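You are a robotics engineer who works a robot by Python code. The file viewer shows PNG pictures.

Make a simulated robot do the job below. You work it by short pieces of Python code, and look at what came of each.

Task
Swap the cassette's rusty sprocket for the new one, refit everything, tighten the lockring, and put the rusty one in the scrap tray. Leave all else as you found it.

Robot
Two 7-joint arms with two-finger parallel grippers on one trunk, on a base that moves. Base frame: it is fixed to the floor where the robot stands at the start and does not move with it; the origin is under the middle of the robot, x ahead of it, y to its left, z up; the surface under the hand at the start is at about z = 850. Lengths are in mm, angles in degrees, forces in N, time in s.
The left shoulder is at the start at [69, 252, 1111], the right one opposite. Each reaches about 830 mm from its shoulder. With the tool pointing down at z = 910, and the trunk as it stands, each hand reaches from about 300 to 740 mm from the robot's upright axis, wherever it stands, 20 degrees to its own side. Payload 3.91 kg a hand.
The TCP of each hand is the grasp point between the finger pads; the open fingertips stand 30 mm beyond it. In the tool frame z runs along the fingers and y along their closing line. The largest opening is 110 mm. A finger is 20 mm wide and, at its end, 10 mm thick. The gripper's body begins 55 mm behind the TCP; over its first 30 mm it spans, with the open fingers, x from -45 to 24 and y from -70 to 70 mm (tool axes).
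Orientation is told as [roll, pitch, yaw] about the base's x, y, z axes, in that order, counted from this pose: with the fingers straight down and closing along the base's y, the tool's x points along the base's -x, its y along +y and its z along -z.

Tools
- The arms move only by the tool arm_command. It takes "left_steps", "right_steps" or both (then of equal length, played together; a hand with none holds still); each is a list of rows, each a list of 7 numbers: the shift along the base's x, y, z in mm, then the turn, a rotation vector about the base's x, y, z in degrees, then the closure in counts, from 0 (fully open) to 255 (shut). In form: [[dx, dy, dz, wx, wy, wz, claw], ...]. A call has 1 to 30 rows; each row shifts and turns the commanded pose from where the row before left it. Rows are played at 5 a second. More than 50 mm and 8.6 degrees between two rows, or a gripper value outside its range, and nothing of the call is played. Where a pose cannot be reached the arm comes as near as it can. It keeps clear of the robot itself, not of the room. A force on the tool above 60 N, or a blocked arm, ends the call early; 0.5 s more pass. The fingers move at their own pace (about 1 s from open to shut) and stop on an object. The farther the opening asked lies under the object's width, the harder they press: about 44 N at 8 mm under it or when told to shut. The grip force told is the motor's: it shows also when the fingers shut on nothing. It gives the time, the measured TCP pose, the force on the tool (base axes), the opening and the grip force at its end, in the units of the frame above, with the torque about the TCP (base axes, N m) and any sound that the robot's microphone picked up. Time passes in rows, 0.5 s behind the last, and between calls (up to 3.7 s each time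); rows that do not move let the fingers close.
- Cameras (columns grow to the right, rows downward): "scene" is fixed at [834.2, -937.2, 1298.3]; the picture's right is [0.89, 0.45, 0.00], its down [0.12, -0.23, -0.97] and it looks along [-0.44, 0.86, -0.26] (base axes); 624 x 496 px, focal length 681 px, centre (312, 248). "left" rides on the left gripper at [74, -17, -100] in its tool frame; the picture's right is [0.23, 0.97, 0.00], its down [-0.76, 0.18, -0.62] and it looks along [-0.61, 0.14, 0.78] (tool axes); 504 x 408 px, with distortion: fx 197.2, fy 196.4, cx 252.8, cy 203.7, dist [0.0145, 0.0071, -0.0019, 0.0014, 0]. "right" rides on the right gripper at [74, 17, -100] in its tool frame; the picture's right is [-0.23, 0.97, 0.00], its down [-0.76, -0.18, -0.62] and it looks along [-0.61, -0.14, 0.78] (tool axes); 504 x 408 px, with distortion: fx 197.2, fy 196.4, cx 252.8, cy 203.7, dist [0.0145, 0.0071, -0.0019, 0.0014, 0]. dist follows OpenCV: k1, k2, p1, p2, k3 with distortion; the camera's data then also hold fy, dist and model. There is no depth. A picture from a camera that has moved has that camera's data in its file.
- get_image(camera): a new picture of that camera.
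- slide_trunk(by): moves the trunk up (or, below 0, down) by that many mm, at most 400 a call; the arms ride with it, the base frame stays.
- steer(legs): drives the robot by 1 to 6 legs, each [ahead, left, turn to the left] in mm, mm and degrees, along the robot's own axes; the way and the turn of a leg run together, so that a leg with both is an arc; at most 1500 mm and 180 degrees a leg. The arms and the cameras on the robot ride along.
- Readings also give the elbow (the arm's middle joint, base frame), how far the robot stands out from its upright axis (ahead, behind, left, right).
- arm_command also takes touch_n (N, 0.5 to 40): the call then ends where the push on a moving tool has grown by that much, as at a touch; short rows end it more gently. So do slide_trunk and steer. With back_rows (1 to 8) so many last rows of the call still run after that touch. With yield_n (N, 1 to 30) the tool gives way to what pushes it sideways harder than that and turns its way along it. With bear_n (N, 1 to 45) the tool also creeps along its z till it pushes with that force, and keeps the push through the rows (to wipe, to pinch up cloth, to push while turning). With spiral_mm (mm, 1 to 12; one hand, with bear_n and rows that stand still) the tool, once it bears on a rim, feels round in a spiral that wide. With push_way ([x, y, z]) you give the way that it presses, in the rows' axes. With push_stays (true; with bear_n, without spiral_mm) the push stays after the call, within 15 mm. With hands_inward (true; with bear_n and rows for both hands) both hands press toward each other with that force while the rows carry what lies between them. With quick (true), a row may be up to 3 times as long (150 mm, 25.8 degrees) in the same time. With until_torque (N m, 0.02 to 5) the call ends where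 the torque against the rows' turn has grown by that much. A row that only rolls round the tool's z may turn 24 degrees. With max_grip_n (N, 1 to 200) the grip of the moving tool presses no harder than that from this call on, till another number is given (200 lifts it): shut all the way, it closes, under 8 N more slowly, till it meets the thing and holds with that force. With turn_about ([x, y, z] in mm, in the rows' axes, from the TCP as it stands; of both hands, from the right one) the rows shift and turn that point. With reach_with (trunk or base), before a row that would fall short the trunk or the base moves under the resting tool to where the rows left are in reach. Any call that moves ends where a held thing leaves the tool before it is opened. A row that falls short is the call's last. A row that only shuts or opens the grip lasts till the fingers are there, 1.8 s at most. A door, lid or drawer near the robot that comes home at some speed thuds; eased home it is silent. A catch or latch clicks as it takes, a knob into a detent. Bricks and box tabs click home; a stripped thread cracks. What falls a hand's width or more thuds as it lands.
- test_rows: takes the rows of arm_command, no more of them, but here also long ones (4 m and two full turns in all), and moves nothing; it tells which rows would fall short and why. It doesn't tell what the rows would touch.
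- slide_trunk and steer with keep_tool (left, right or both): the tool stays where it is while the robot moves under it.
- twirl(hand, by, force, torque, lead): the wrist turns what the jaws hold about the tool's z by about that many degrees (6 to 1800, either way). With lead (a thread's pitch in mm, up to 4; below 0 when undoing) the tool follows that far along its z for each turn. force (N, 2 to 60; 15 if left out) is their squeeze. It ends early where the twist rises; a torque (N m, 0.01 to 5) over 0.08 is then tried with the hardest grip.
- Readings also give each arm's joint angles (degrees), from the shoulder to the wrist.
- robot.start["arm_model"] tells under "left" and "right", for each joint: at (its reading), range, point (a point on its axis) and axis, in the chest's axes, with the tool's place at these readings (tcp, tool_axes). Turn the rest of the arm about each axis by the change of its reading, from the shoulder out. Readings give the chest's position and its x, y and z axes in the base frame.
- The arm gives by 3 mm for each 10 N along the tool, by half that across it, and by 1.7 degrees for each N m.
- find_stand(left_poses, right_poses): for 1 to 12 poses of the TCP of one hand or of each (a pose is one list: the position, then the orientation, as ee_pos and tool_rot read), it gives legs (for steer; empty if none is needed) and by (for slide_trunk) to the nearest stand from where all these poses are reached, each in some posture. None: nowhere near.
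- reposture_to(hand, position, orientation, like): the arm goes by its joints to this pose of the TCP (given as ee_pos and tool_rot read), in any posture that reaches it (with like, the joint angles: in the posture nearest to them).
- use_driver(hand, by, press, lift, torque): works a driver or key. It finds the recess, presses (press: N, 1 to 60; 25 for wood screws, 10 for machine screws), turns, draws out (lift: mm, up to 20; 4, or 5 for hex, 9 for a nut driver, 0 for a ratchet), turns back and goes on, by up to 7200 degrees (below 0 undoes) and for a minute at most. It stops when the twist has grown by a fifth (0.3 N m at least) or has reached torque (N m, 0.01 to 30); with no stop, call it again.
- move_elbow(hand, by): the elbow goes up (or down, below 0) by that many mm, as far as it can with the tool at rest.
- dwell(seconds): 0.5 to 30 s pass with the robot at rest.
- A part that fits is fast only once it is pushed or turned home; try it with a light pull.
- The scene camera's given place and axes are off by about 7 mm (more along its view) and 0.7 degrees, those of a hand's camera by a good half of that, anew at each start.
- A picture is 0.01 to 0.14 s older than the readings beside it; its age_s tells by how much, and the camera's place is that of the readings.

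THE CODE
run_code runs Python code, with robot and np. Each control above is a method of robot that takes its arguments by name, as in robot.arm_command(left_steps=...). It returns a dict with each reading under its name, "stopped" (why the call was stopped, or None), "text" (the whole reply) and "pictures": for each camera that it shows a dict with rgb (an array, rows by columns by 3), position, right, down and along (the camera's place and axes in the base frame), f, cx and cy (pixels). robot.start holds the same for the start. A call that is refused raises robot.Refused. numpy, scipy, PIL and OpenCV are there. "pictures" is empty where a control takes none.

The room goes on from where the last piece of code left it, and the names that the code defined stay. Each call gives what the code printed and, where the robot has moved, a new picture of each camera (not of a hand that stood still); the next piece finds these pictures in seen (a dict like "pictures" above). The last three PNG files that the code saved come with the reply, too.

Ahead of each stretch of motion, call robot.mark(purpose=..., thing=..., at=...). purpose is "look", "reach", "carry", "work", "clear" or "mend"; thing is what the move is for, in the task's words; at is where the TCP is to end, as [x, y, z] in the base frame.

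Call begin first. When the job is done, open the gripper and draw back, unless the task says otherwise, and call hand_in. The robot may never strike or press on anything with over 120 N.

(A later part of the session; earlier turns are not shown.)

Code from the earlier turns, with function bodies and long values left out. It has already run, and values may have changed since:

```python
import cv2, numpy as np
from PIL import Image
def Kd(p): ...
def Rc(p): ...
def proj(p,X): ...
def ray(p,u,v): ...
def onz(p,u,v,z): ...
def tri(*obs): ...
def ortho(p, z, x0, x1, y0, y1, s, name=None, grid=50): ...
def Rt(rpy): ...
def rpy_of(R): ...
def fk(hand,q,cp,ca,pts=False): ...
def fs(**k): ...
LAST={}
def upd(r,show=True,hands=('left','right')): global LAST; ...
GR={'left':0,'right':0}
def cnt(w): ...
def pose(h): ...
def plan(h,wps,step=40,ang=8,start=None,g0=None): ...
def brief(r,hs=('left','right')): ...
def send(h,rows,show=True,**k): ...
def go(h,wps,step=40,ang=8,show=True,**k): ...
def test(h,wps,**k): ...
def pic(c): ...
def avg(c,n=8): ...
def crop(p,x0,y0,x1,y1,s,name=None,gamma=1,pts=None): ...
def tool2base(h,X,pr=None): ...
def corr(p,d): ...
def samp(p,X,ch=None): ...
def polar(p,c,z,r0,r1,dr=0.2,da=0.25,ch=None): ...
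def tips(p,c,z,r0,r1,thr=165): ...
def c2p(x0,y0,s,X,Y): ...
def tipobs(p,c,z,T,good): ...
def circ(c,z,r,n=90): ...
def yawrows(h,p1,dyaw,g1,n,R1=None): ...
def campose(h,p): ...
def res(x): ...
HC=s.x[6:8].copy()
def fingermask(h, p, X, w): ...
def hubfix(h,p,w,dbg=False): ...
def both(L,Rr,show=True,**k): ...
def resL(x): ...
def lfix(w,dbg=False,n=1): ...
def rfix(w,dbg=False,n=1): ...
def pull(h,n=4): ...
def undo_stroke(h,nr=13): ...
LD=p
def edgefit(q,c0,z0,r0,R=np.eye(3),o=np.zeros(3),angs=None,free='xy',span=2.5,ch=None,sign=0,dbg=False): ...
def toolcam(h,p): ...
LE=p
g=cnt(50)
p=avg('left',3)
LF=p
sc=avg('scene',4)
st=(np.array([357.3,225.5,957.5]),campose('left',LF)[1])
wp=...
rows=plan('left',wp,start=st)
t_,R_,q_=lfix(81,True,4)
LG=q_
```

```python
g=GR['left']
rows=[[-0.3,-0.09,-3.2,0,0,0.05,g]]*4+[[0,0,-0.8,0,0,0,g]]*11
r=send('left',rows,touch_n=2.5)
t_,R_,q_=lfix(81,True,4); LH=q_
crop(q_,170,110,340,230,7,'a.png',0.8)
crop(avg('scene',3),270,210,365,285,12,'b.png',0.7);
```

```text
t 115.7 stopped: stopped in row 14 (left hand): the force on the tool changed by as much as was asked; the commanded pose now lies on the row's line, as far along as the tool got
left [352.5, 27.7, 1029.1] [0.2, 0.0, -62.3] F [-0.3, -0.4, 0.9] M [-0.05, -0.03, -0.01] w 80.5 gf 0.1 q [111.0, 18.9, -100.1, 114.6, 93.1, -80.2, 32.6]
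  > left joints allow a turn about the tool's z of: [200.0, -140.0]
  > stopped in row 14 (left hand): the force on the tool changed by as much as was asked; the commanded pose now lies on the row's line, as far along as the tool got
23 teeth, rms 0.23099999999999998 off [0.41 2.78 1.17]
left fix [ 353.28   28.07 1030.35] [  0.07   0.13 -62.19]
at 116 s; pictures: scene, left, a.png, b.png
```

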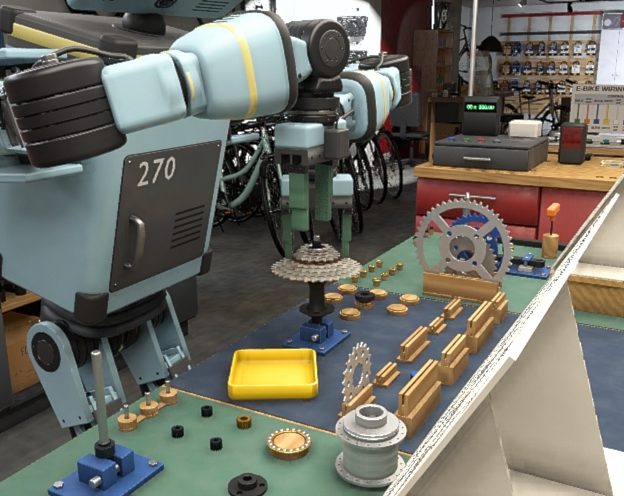

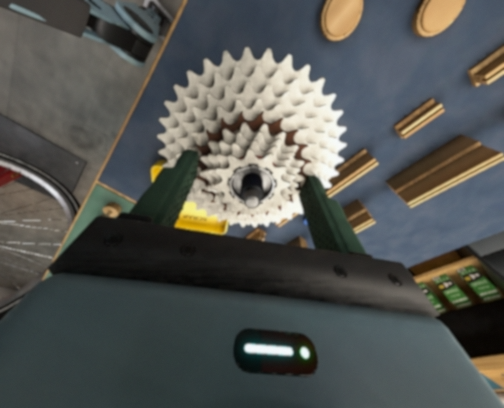

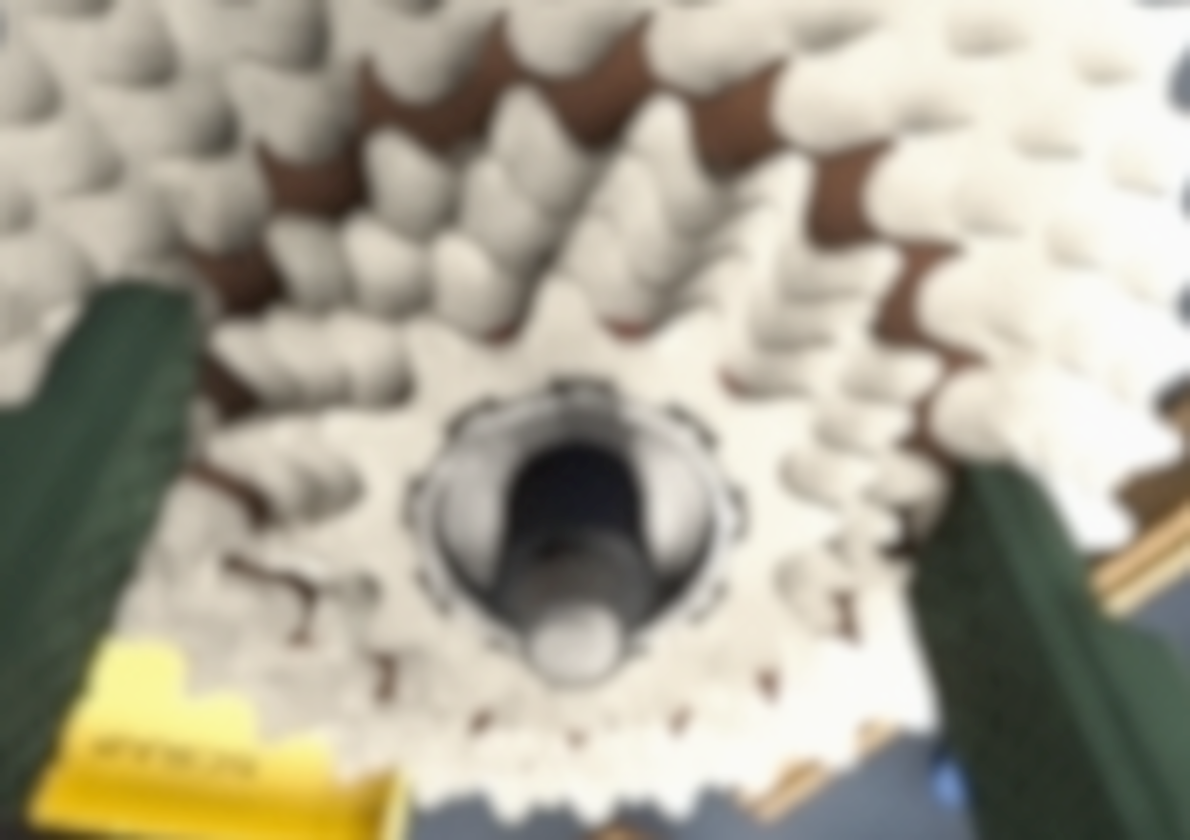

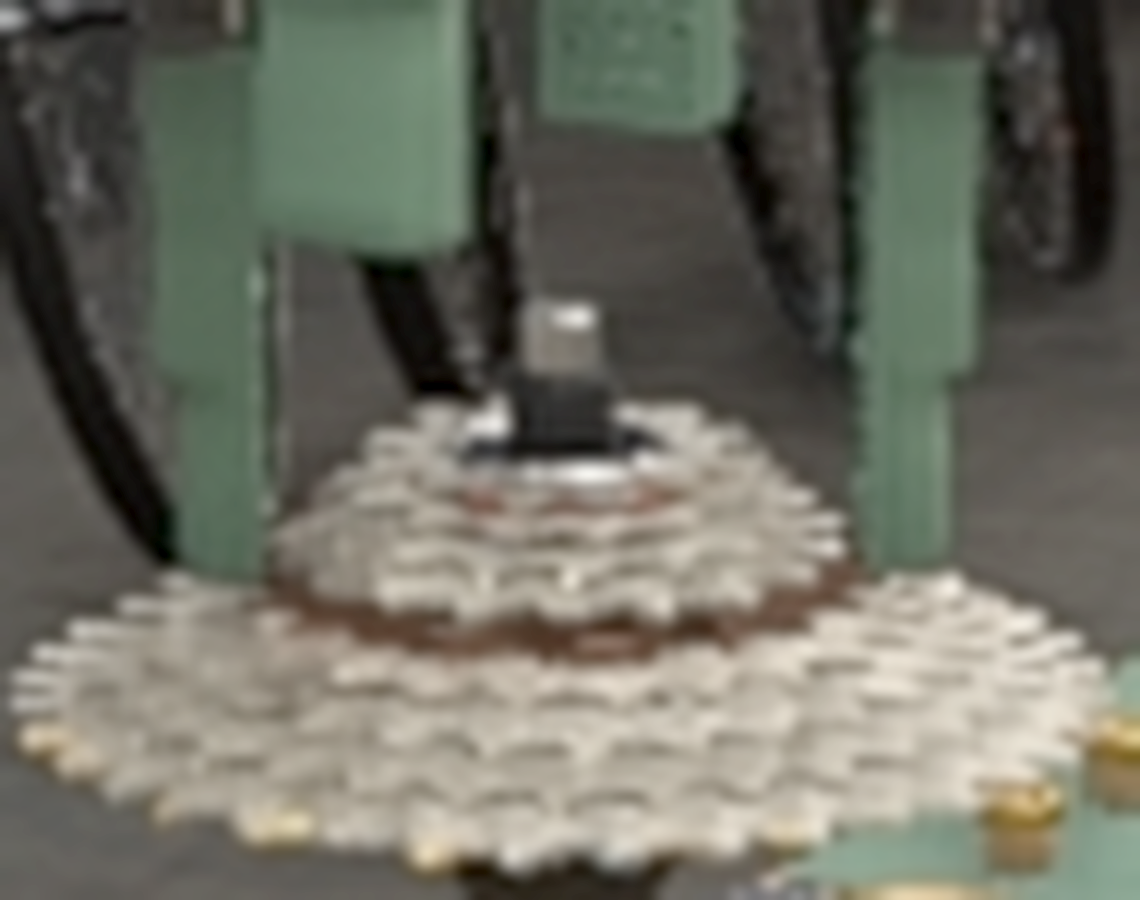

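```python
r=send('left',[[0,-0.2,0.3,0,0,0,255],[0,0,0,0,0,0,255],[0,0,0,0,0,0,255]])
t_,R_,q_=lfix(76,True,4); LI=q_; STACK0=(t_,R_)
robot.mark(purpose='carry',thing='the four sprockets above the rusty one',at=[353.3,27.7,1075])
r=send('left',[[0,0,1.0,0,0,0,255]]*3+[[0,0,1.5,0,0,0,255]]*4,touch_n=7)
t_,R_,q_=lfix(76,True,4); LJ=q_
Image.fromarray(np.vstack([crop(x,170,115,340,225,6,None,0.9) for x in (LI,LJ)])).save('a.png')
crop(avg('scene',3),270,210,365,285,12,'b.png',0.7);
```

```text
t 116.7 stopped: None
left [352.1, 27.3, 1029.4] [0.2, 0.2, -62.3] F [2.6, 1.1, 0.3] M [0.03, -0.04, -0.03] w 74.9 gf 44.1 q [111.0, 18.7, -100.1, 114.6, 93.1, -80.4, 32.8]
  > left_mean force: [1.36, 2.33, 0.43]
  > right_mean force: [-0.06, 0.06, 0.27]
  > left joints allow a turn about the tool's z of: [200.0, -140.0]
23 teeth, rms 0.22799999999999998 off [0.48 2.63 1.2 ]
left fix [ 352.95   27.65 1030.55] [  0.2    0.27 -62.18]
t 118.4 stopped: None
left [352.4, 26.8, 1037.8] [0.2, 0.1, -62.3] F [1.4, 0.7, -1.2] M [0.01, -0.02, -0.02] w 74.9 gf 43.5 q [111.7, 18.8, -99.2, 114.6, 94.1, -81.1, 32.7]
  > left joints allow a turn about the tool's z of: [200.0, -140.0]
27 teeth, rms 0.174 off [0.33 1.38 1.88]
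left fix [ 353.02   27.61 1039.07] [  0.2    0.31 -62.13]
at 118 s; pictures: scene, left, a.png, b.png
```

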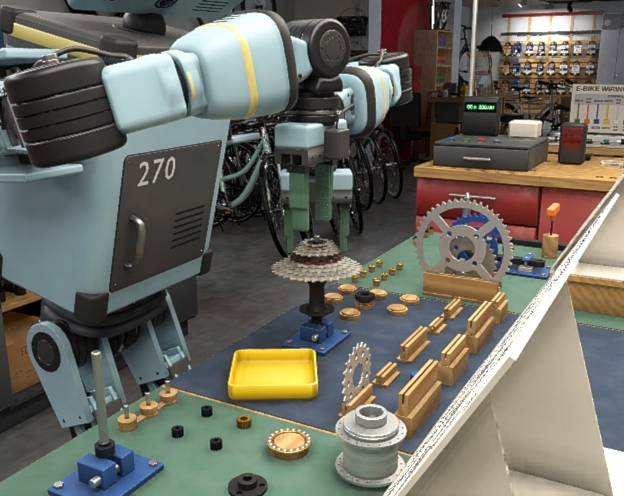

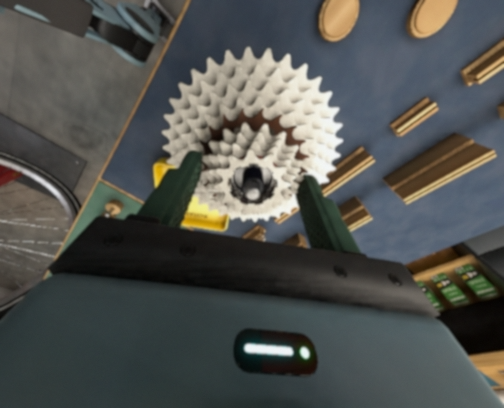

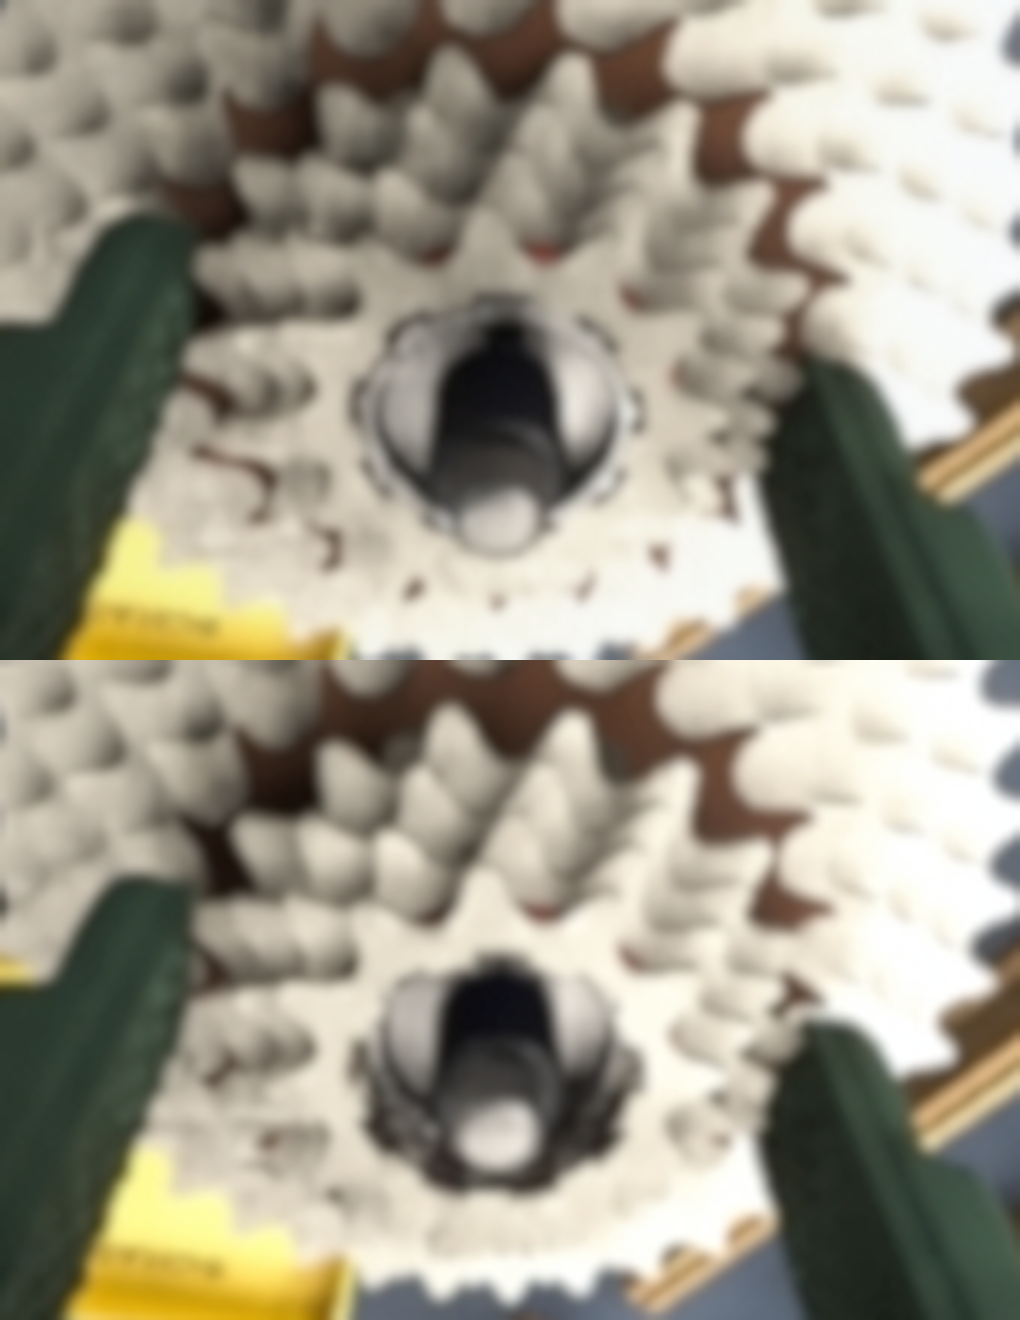

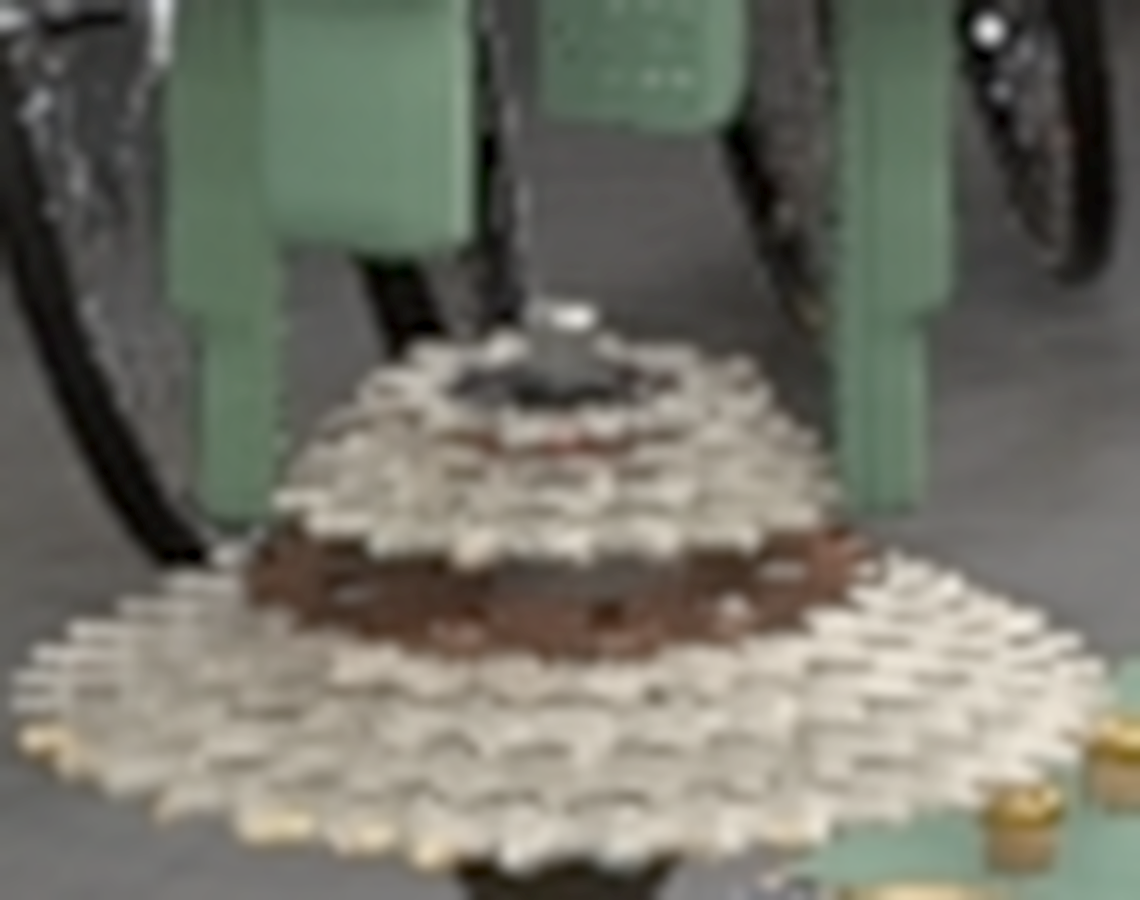

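```python
r=send('left',[[0.1,0.05,1.5,0,0,0,255]]+[[0,0,2,0,0,0,255]]*3+[[0,0,3,0,0,0,255]]*2+[[0,0,4,0,0,0,255]]*5+[[0,0,2.5,0,0,0,255]]*2,touch_n=6)
t_,R_,q_=lfix(76,True,4); LK=q_; STACK1=(t_,R_)
crop(q_,170,100,340,225,7,'a.png',0.9)
crop(avg('scene',3),270,190,365,285,12,'b.png',0.7);
```

```text
t 121.4 stopped: None
left [351.1, 26.1, 1075.7] [0.1, 0.1, -62.3] F [1.1, -1.1, -1.5] M [0.0, -0.01, -0.01] w 74.9 gf 44.0 q [114.7, 19.2, -95.5, 114.3, 98.7, -84.3, 31.9]
  > left joints allow a turn about the tool's z of: [200.0, -140.0]
21 teeth, rms 0.156 off [1.34 1.94 0.27]
left fix [ 352.62   27.46 1077.73] [  0.05   0.22 -62.19]
at 121 s; pictures: scene, left, a.png, b.png
```

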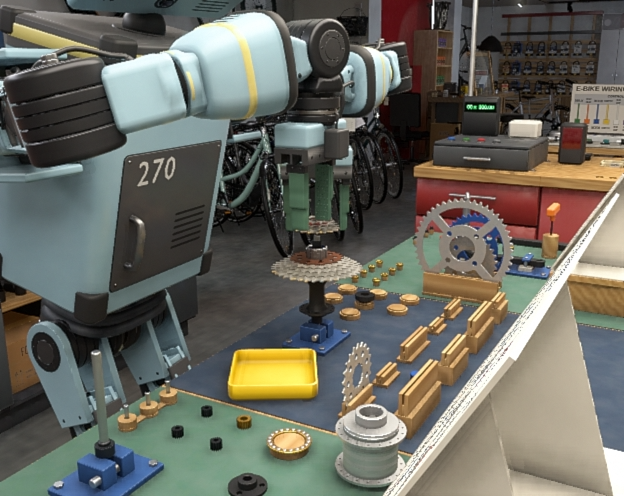

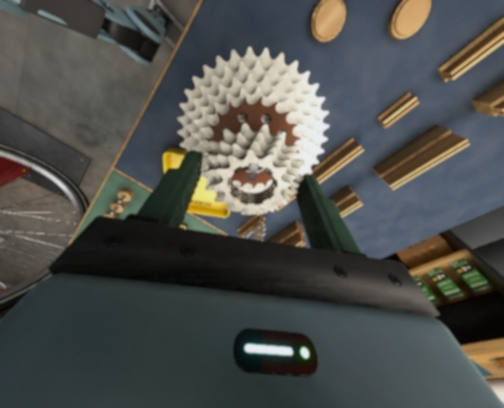

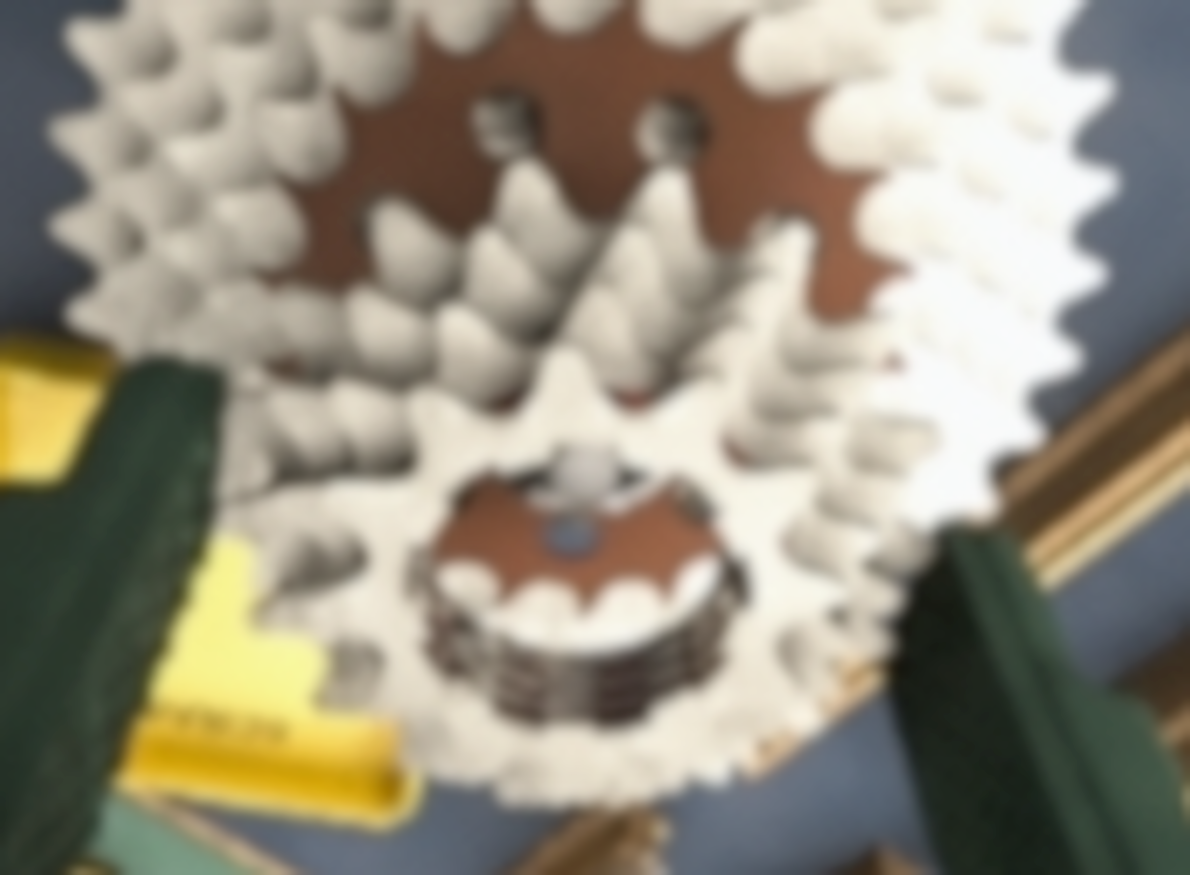

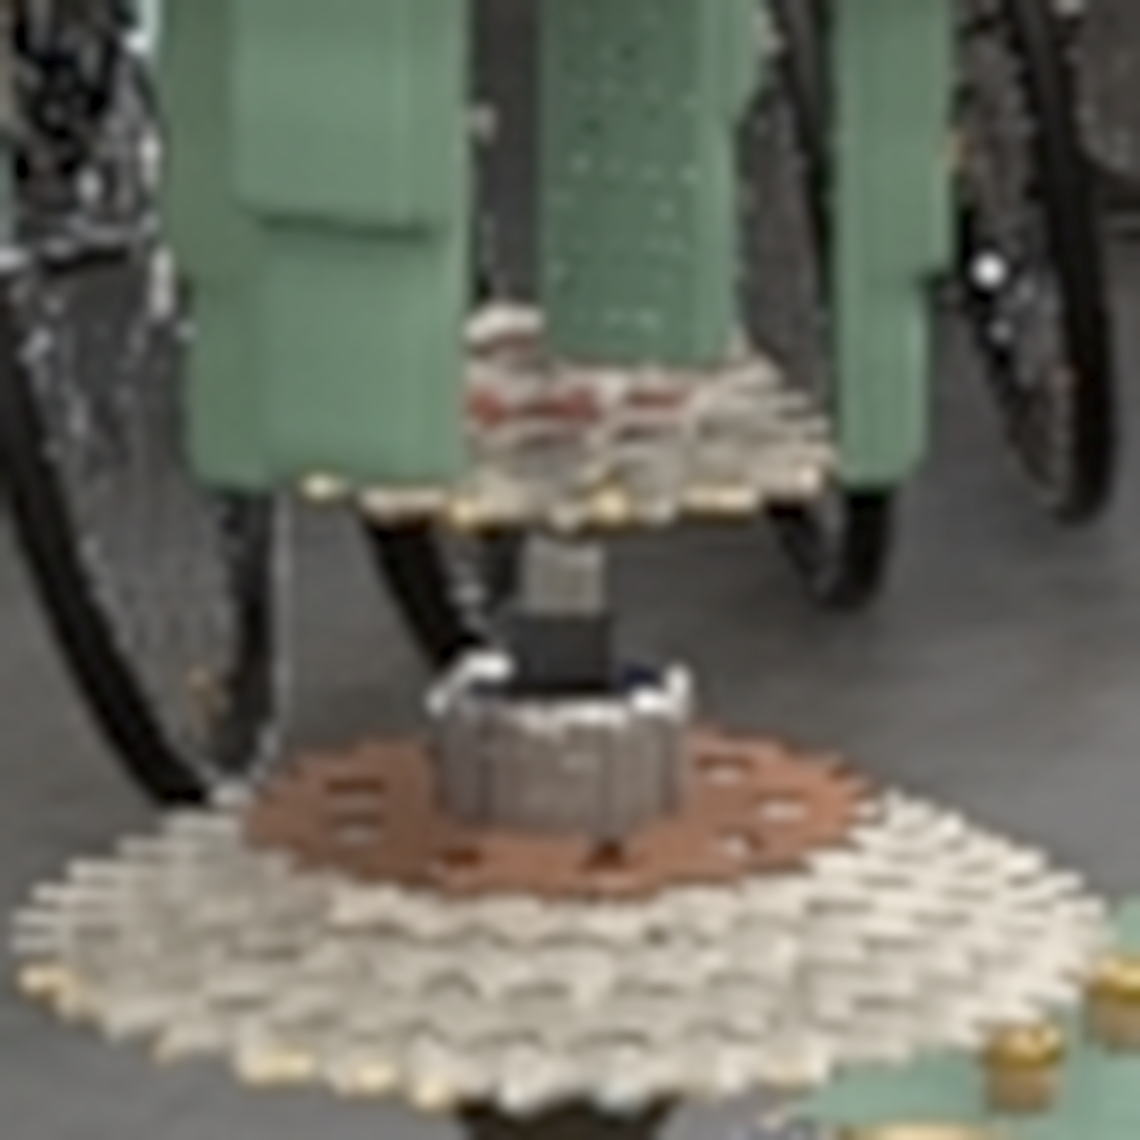

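```python
LK2=avg('left',12)
q=toolcam('left',LK2)
# top of sprocket 1 in the tool frame: 1016.3+~0.9 (left fix bias) against TCP 1030.55
zt=13.4
def arc(z,r,a0=100,a1=260,n=17,c=(0,0)):
    a=np.radians(np.linspace(a0,a1,n)); return np.stack([c[0]+r*np.cos(a),c[1]+r*np.sin(a),np.full(n,z)],1)
pts=np.vstack([arc(zt,16.4,0,360,25),arc(zt+14.8,16.4),arc(zt+17.4,16.4)])
a=crop(LK2,220,155,290,215,11,None,0.8); b=crop(LK2,220,155,290,215,11,None,0.8,proj(q,pts))
Image.fromarray(np.hstack([a,b])).save('a.png')
sc=avg('scene',8); crop(sc,285,208,350,272,18,'b.png',0.8);
```

```text
at 121 s; pictures: a.png, b.png
```

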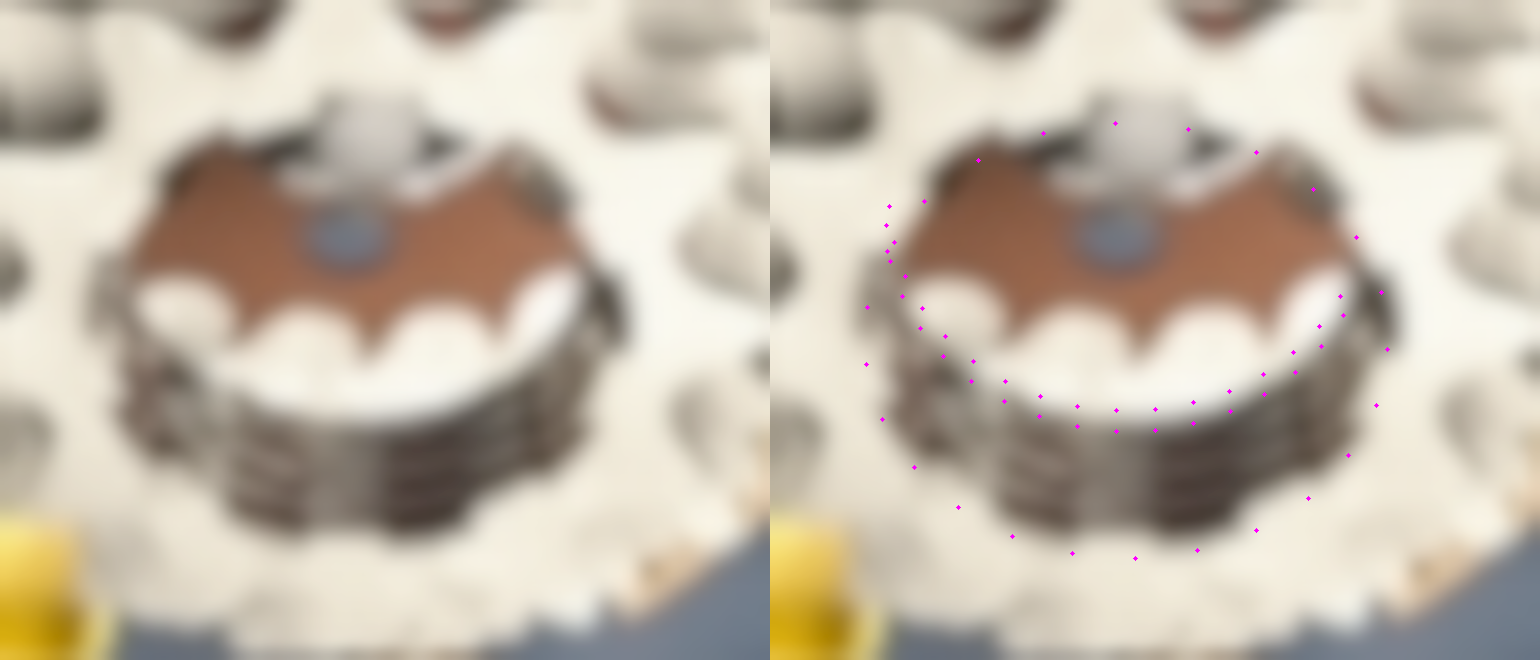

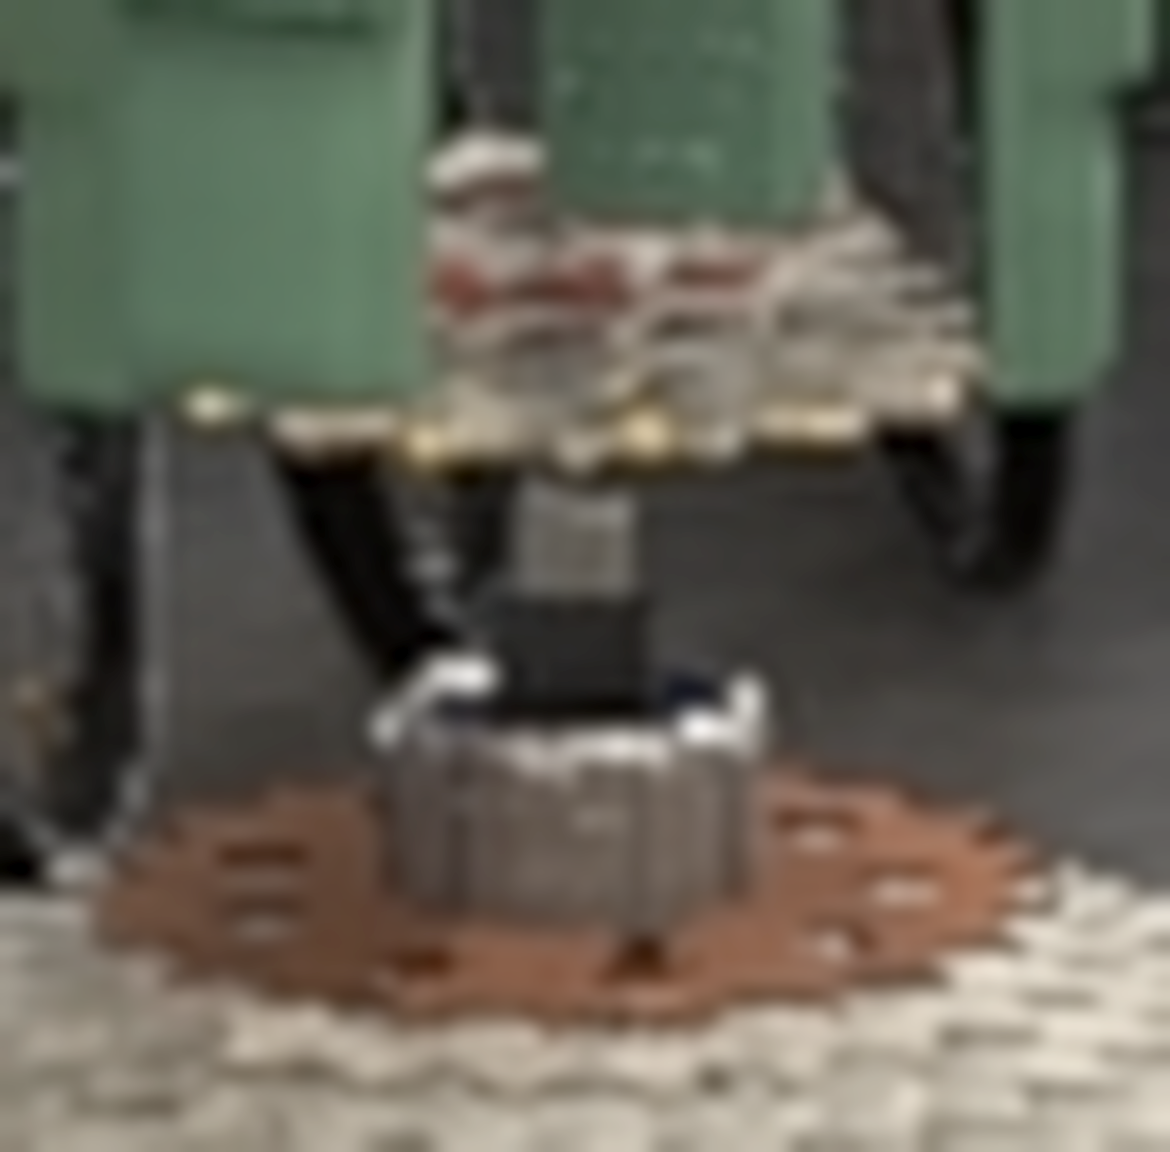

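```python
from scipy.interpolate import CubicSpline, PchipInterpolator
def smooth(pts,n,g,rot=None,g1=None):
    """rows along a smooth curve through pts, eased in and out"""
    pts=np.array(pts,float); d=np.r_[0,np.cumsum(np.linalg.norm(np.diff(pts,axis=0),axis=1))]
    f=PchipInterpolator(d,pts); u=np.linspace(0,1,n+1); e=(1-np.cos(np.pi*u))/2
    P=f(e*d[-1]); D=np.diff(P,axis=0); de=np.diff(e); rot=np.zeros(3) if rot is None else np.array(rot,float)
    g1=g if g1 is None else g1
    return [[float(x) for x in (*D[i],*(rot*de[i]),g+(g1-g)*e[i+1])] for i in range(n)]
PARK=np.array([426.,222,918])
LPATH=[STACK1[0],[378,100,1077],[410,180,1050],[424,217,985],PARK]
L=smooth(LPATH,26,255)
pr=campose('right',pic('right')); print(pr[0],LAST['right_ee_pos'])
Rr=[[0,0,0,0,0,0,GR['right']]]*12+smooth([pr[0],[385,-50,1115],[356,20,1085],[353.25,27.7,1068]],16,GR['right'],[0,0,-15],cnt(94))
print(both(L,Rr,test=True))
robot.mark(purpose='carry',thing='the four sprockets above the rusty one',at=PARK.tolist())
r=both(L,Rr)
t_,R_,q_=rfix(94,True,6); RA=q_
LL=avg('left',4)
Image.fromarray(np.hstack([crop(x,185,115,325,225,5,None,0.9) for x in (LK2,LL)])).save('a.png')
ortho(q_,999.4,300,406,-25,81,10,'b.png',grid=20)
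crop(q_,215,115,295,195,13,'c.png',0.9);
```

```text
[ 439.14499662 -159.99768555 1130.91537394] [439.3, -159.6, 1130.9]
every row is in reach
t 127.4 stopped: None
left [427.3, 222.0, 916.5] [0.1, 0.2, -62.3] F [0.5, -1.1, -0.6] M [0.01, -0.01, 0.01] w 74.9 gf 43.9 q [98.8, 46.0, -106.6, 108.7, 79.9, -72.4, 2.5]
right [353.4, 28.6, 1067.8] [-0.1, 0.1, -14.9] F [0.2, -0.9, 0.4] M [0.0, 0.01, -0.01] w 94.0 gf 0.1 q [103.8, 9.7, -86.2, 106.1, -88.6, 93.6, -68.7]
  > left joints allow a turn about the tool's z of: [170.0, -170.0]
  > right joints allow a turn about the tool's z of: [240.0, -100.0]
32 teeth, rms 0.189 off [-0.1   0.17  1.11]
right fix [ 353.94   29.25 1068.43] [ -0.03   0.15 -14.99]
at 127 s; pictures: scene, right, left, a.png, b.png, c.png
```

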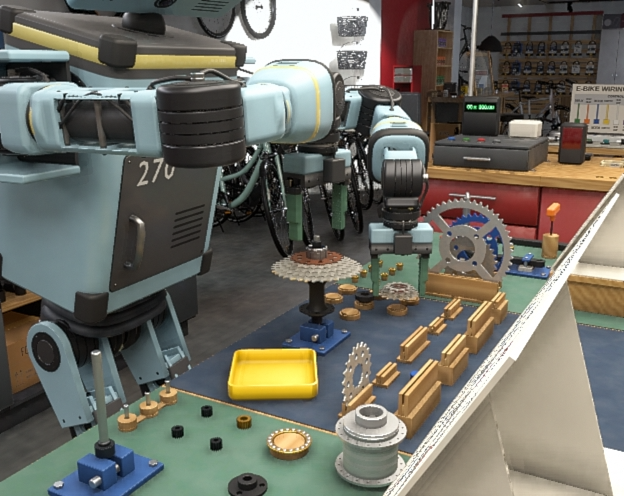

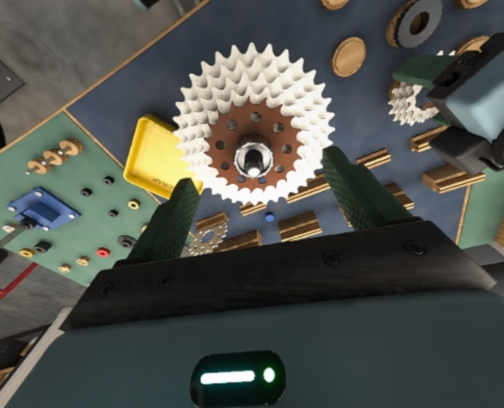

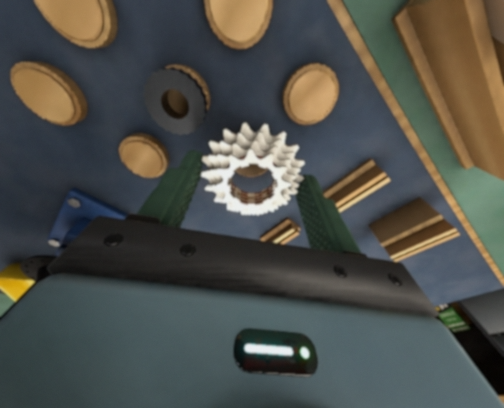

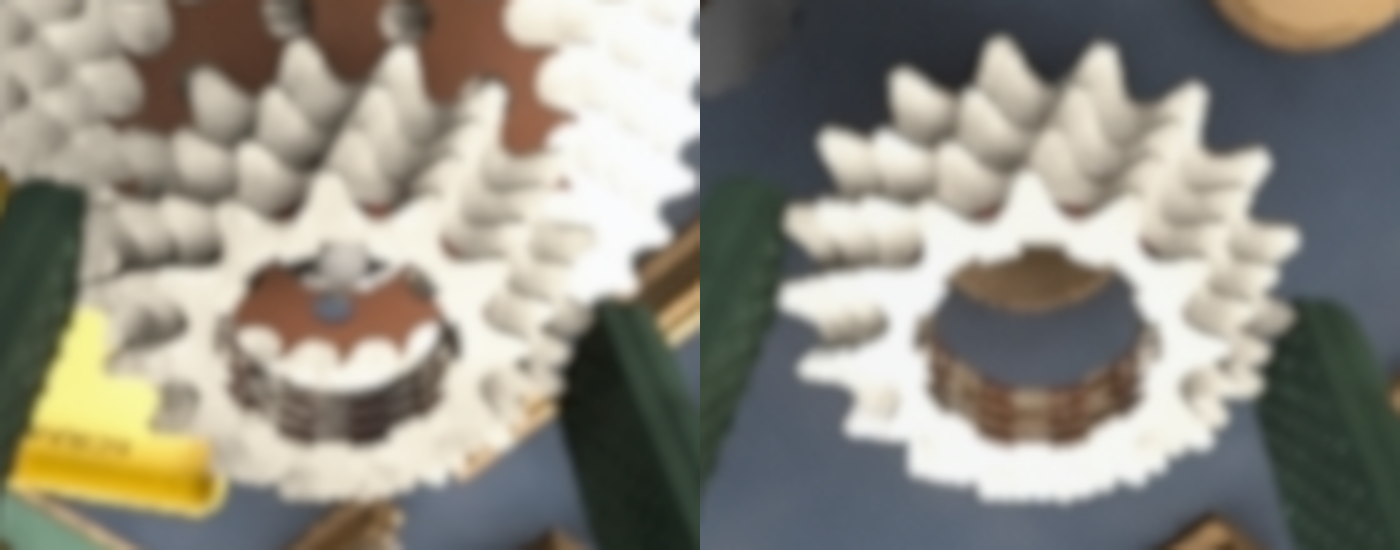

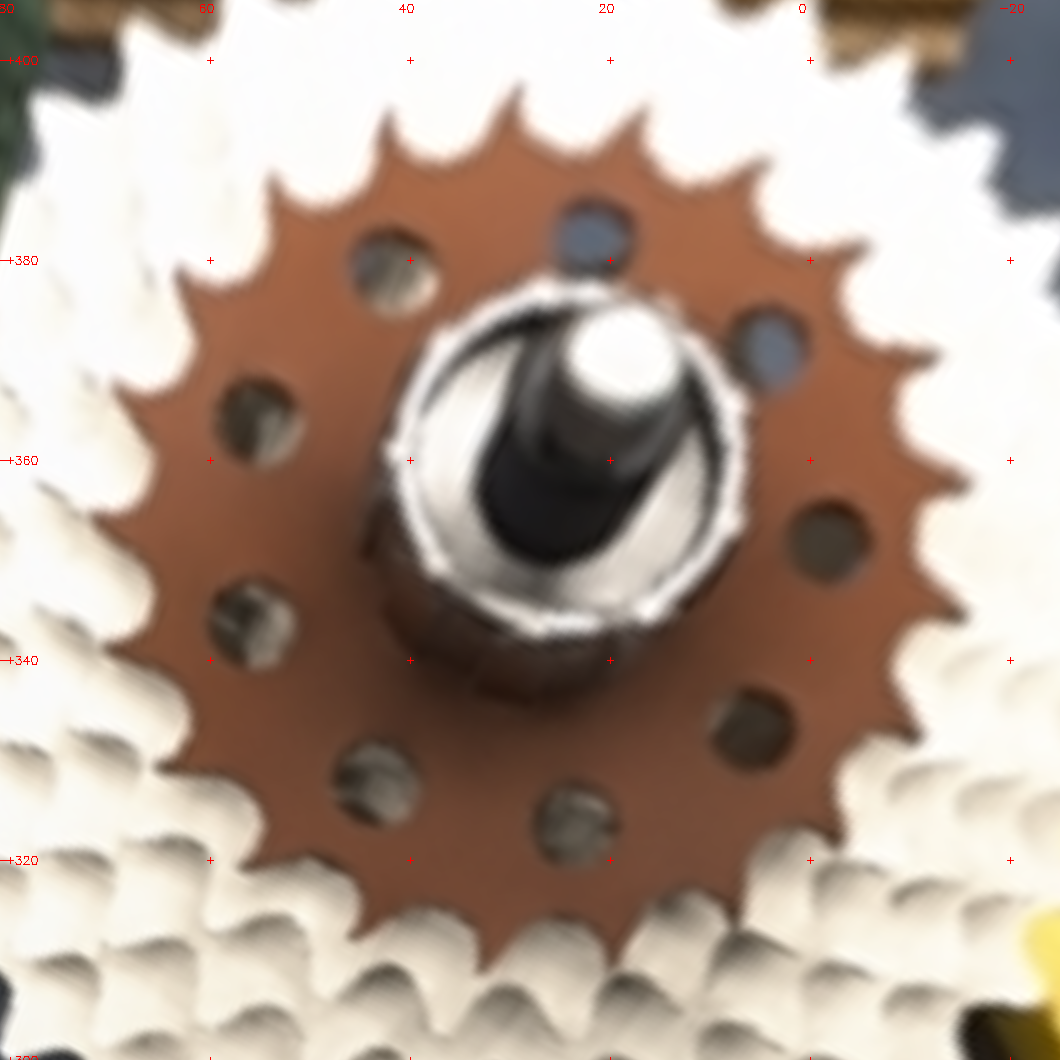

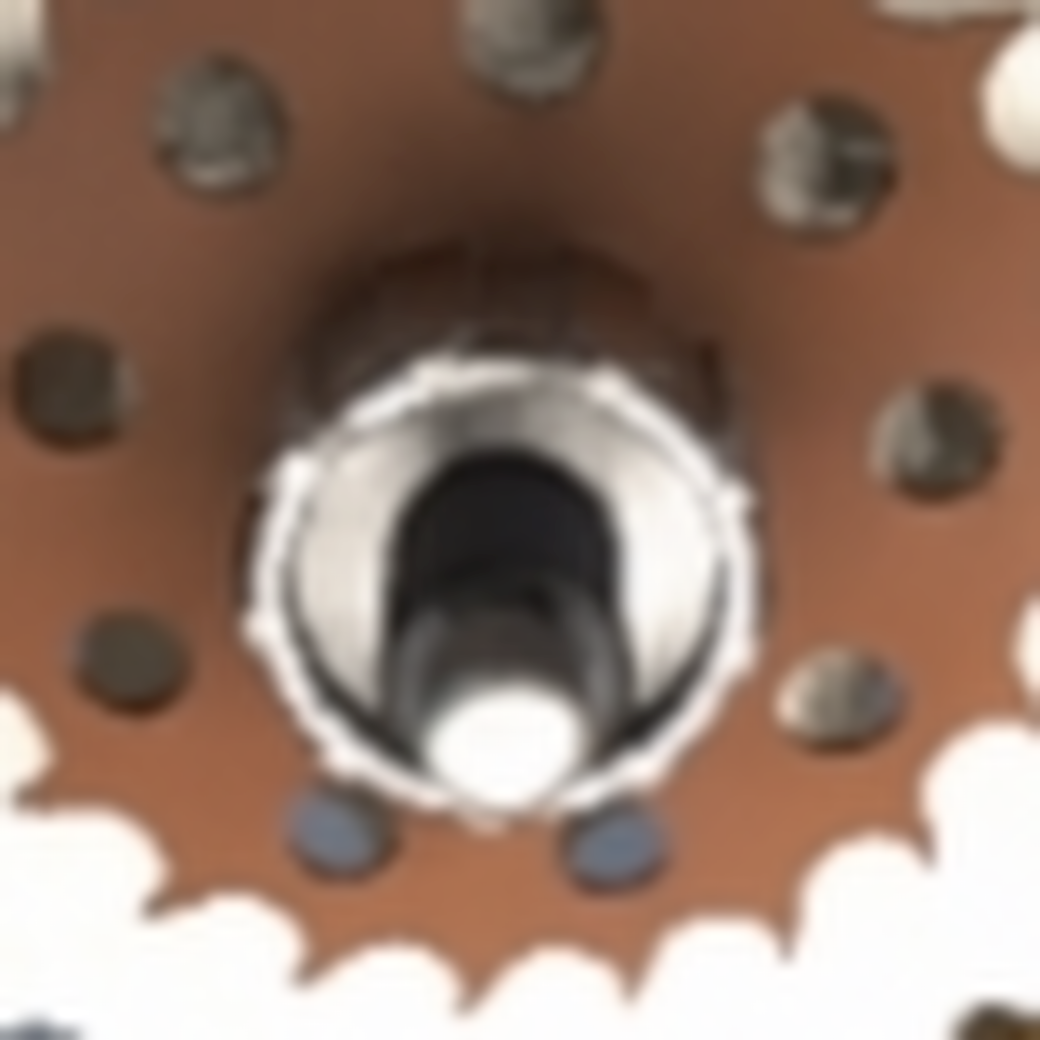

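```python
def polarimg(q,c,z,r0,r1,gam=1.0,dr=0.06):
    V=np.stack([polar(q,c,z,r0,r1,dr=dr,da=0.25,ch=k)[0] for k in range(3)],-1)
    im=np.ascontiguousarray((255*(np.nan_to_num(V)[::-1].clip(0,255)/255)**gam).astype(np.uint8))
    for k in range(0,360,20): cv2.line(im,(k*4,0),(k*4,20),(255,0,0),1); cv2.putText(im,str(k),(k*4+2,12),0,0.4,(255,0,0),1)
    return im
ims=[polarimg(RA,HC,1015.8,11,23),polarimg(RA,HC,999.4,22,48,dr=0.12),polarimg(LH,HC,1016.8,11,29,dr=0.08),polarimg(LG,HC,1016.8,11,29,dr=0.08)]
Image.fromarray(np.vstack(ims)).save('a.png')
LL=avg('left',12)
crop(LL,220,155,290,215,16,'b.png',0.7)
ortho(RA,1015.8,328,378,2.7,52.7,20,'c.png',grid=10);
```

```text
at 127 s; pictures: a.png, b.png, c.png
```

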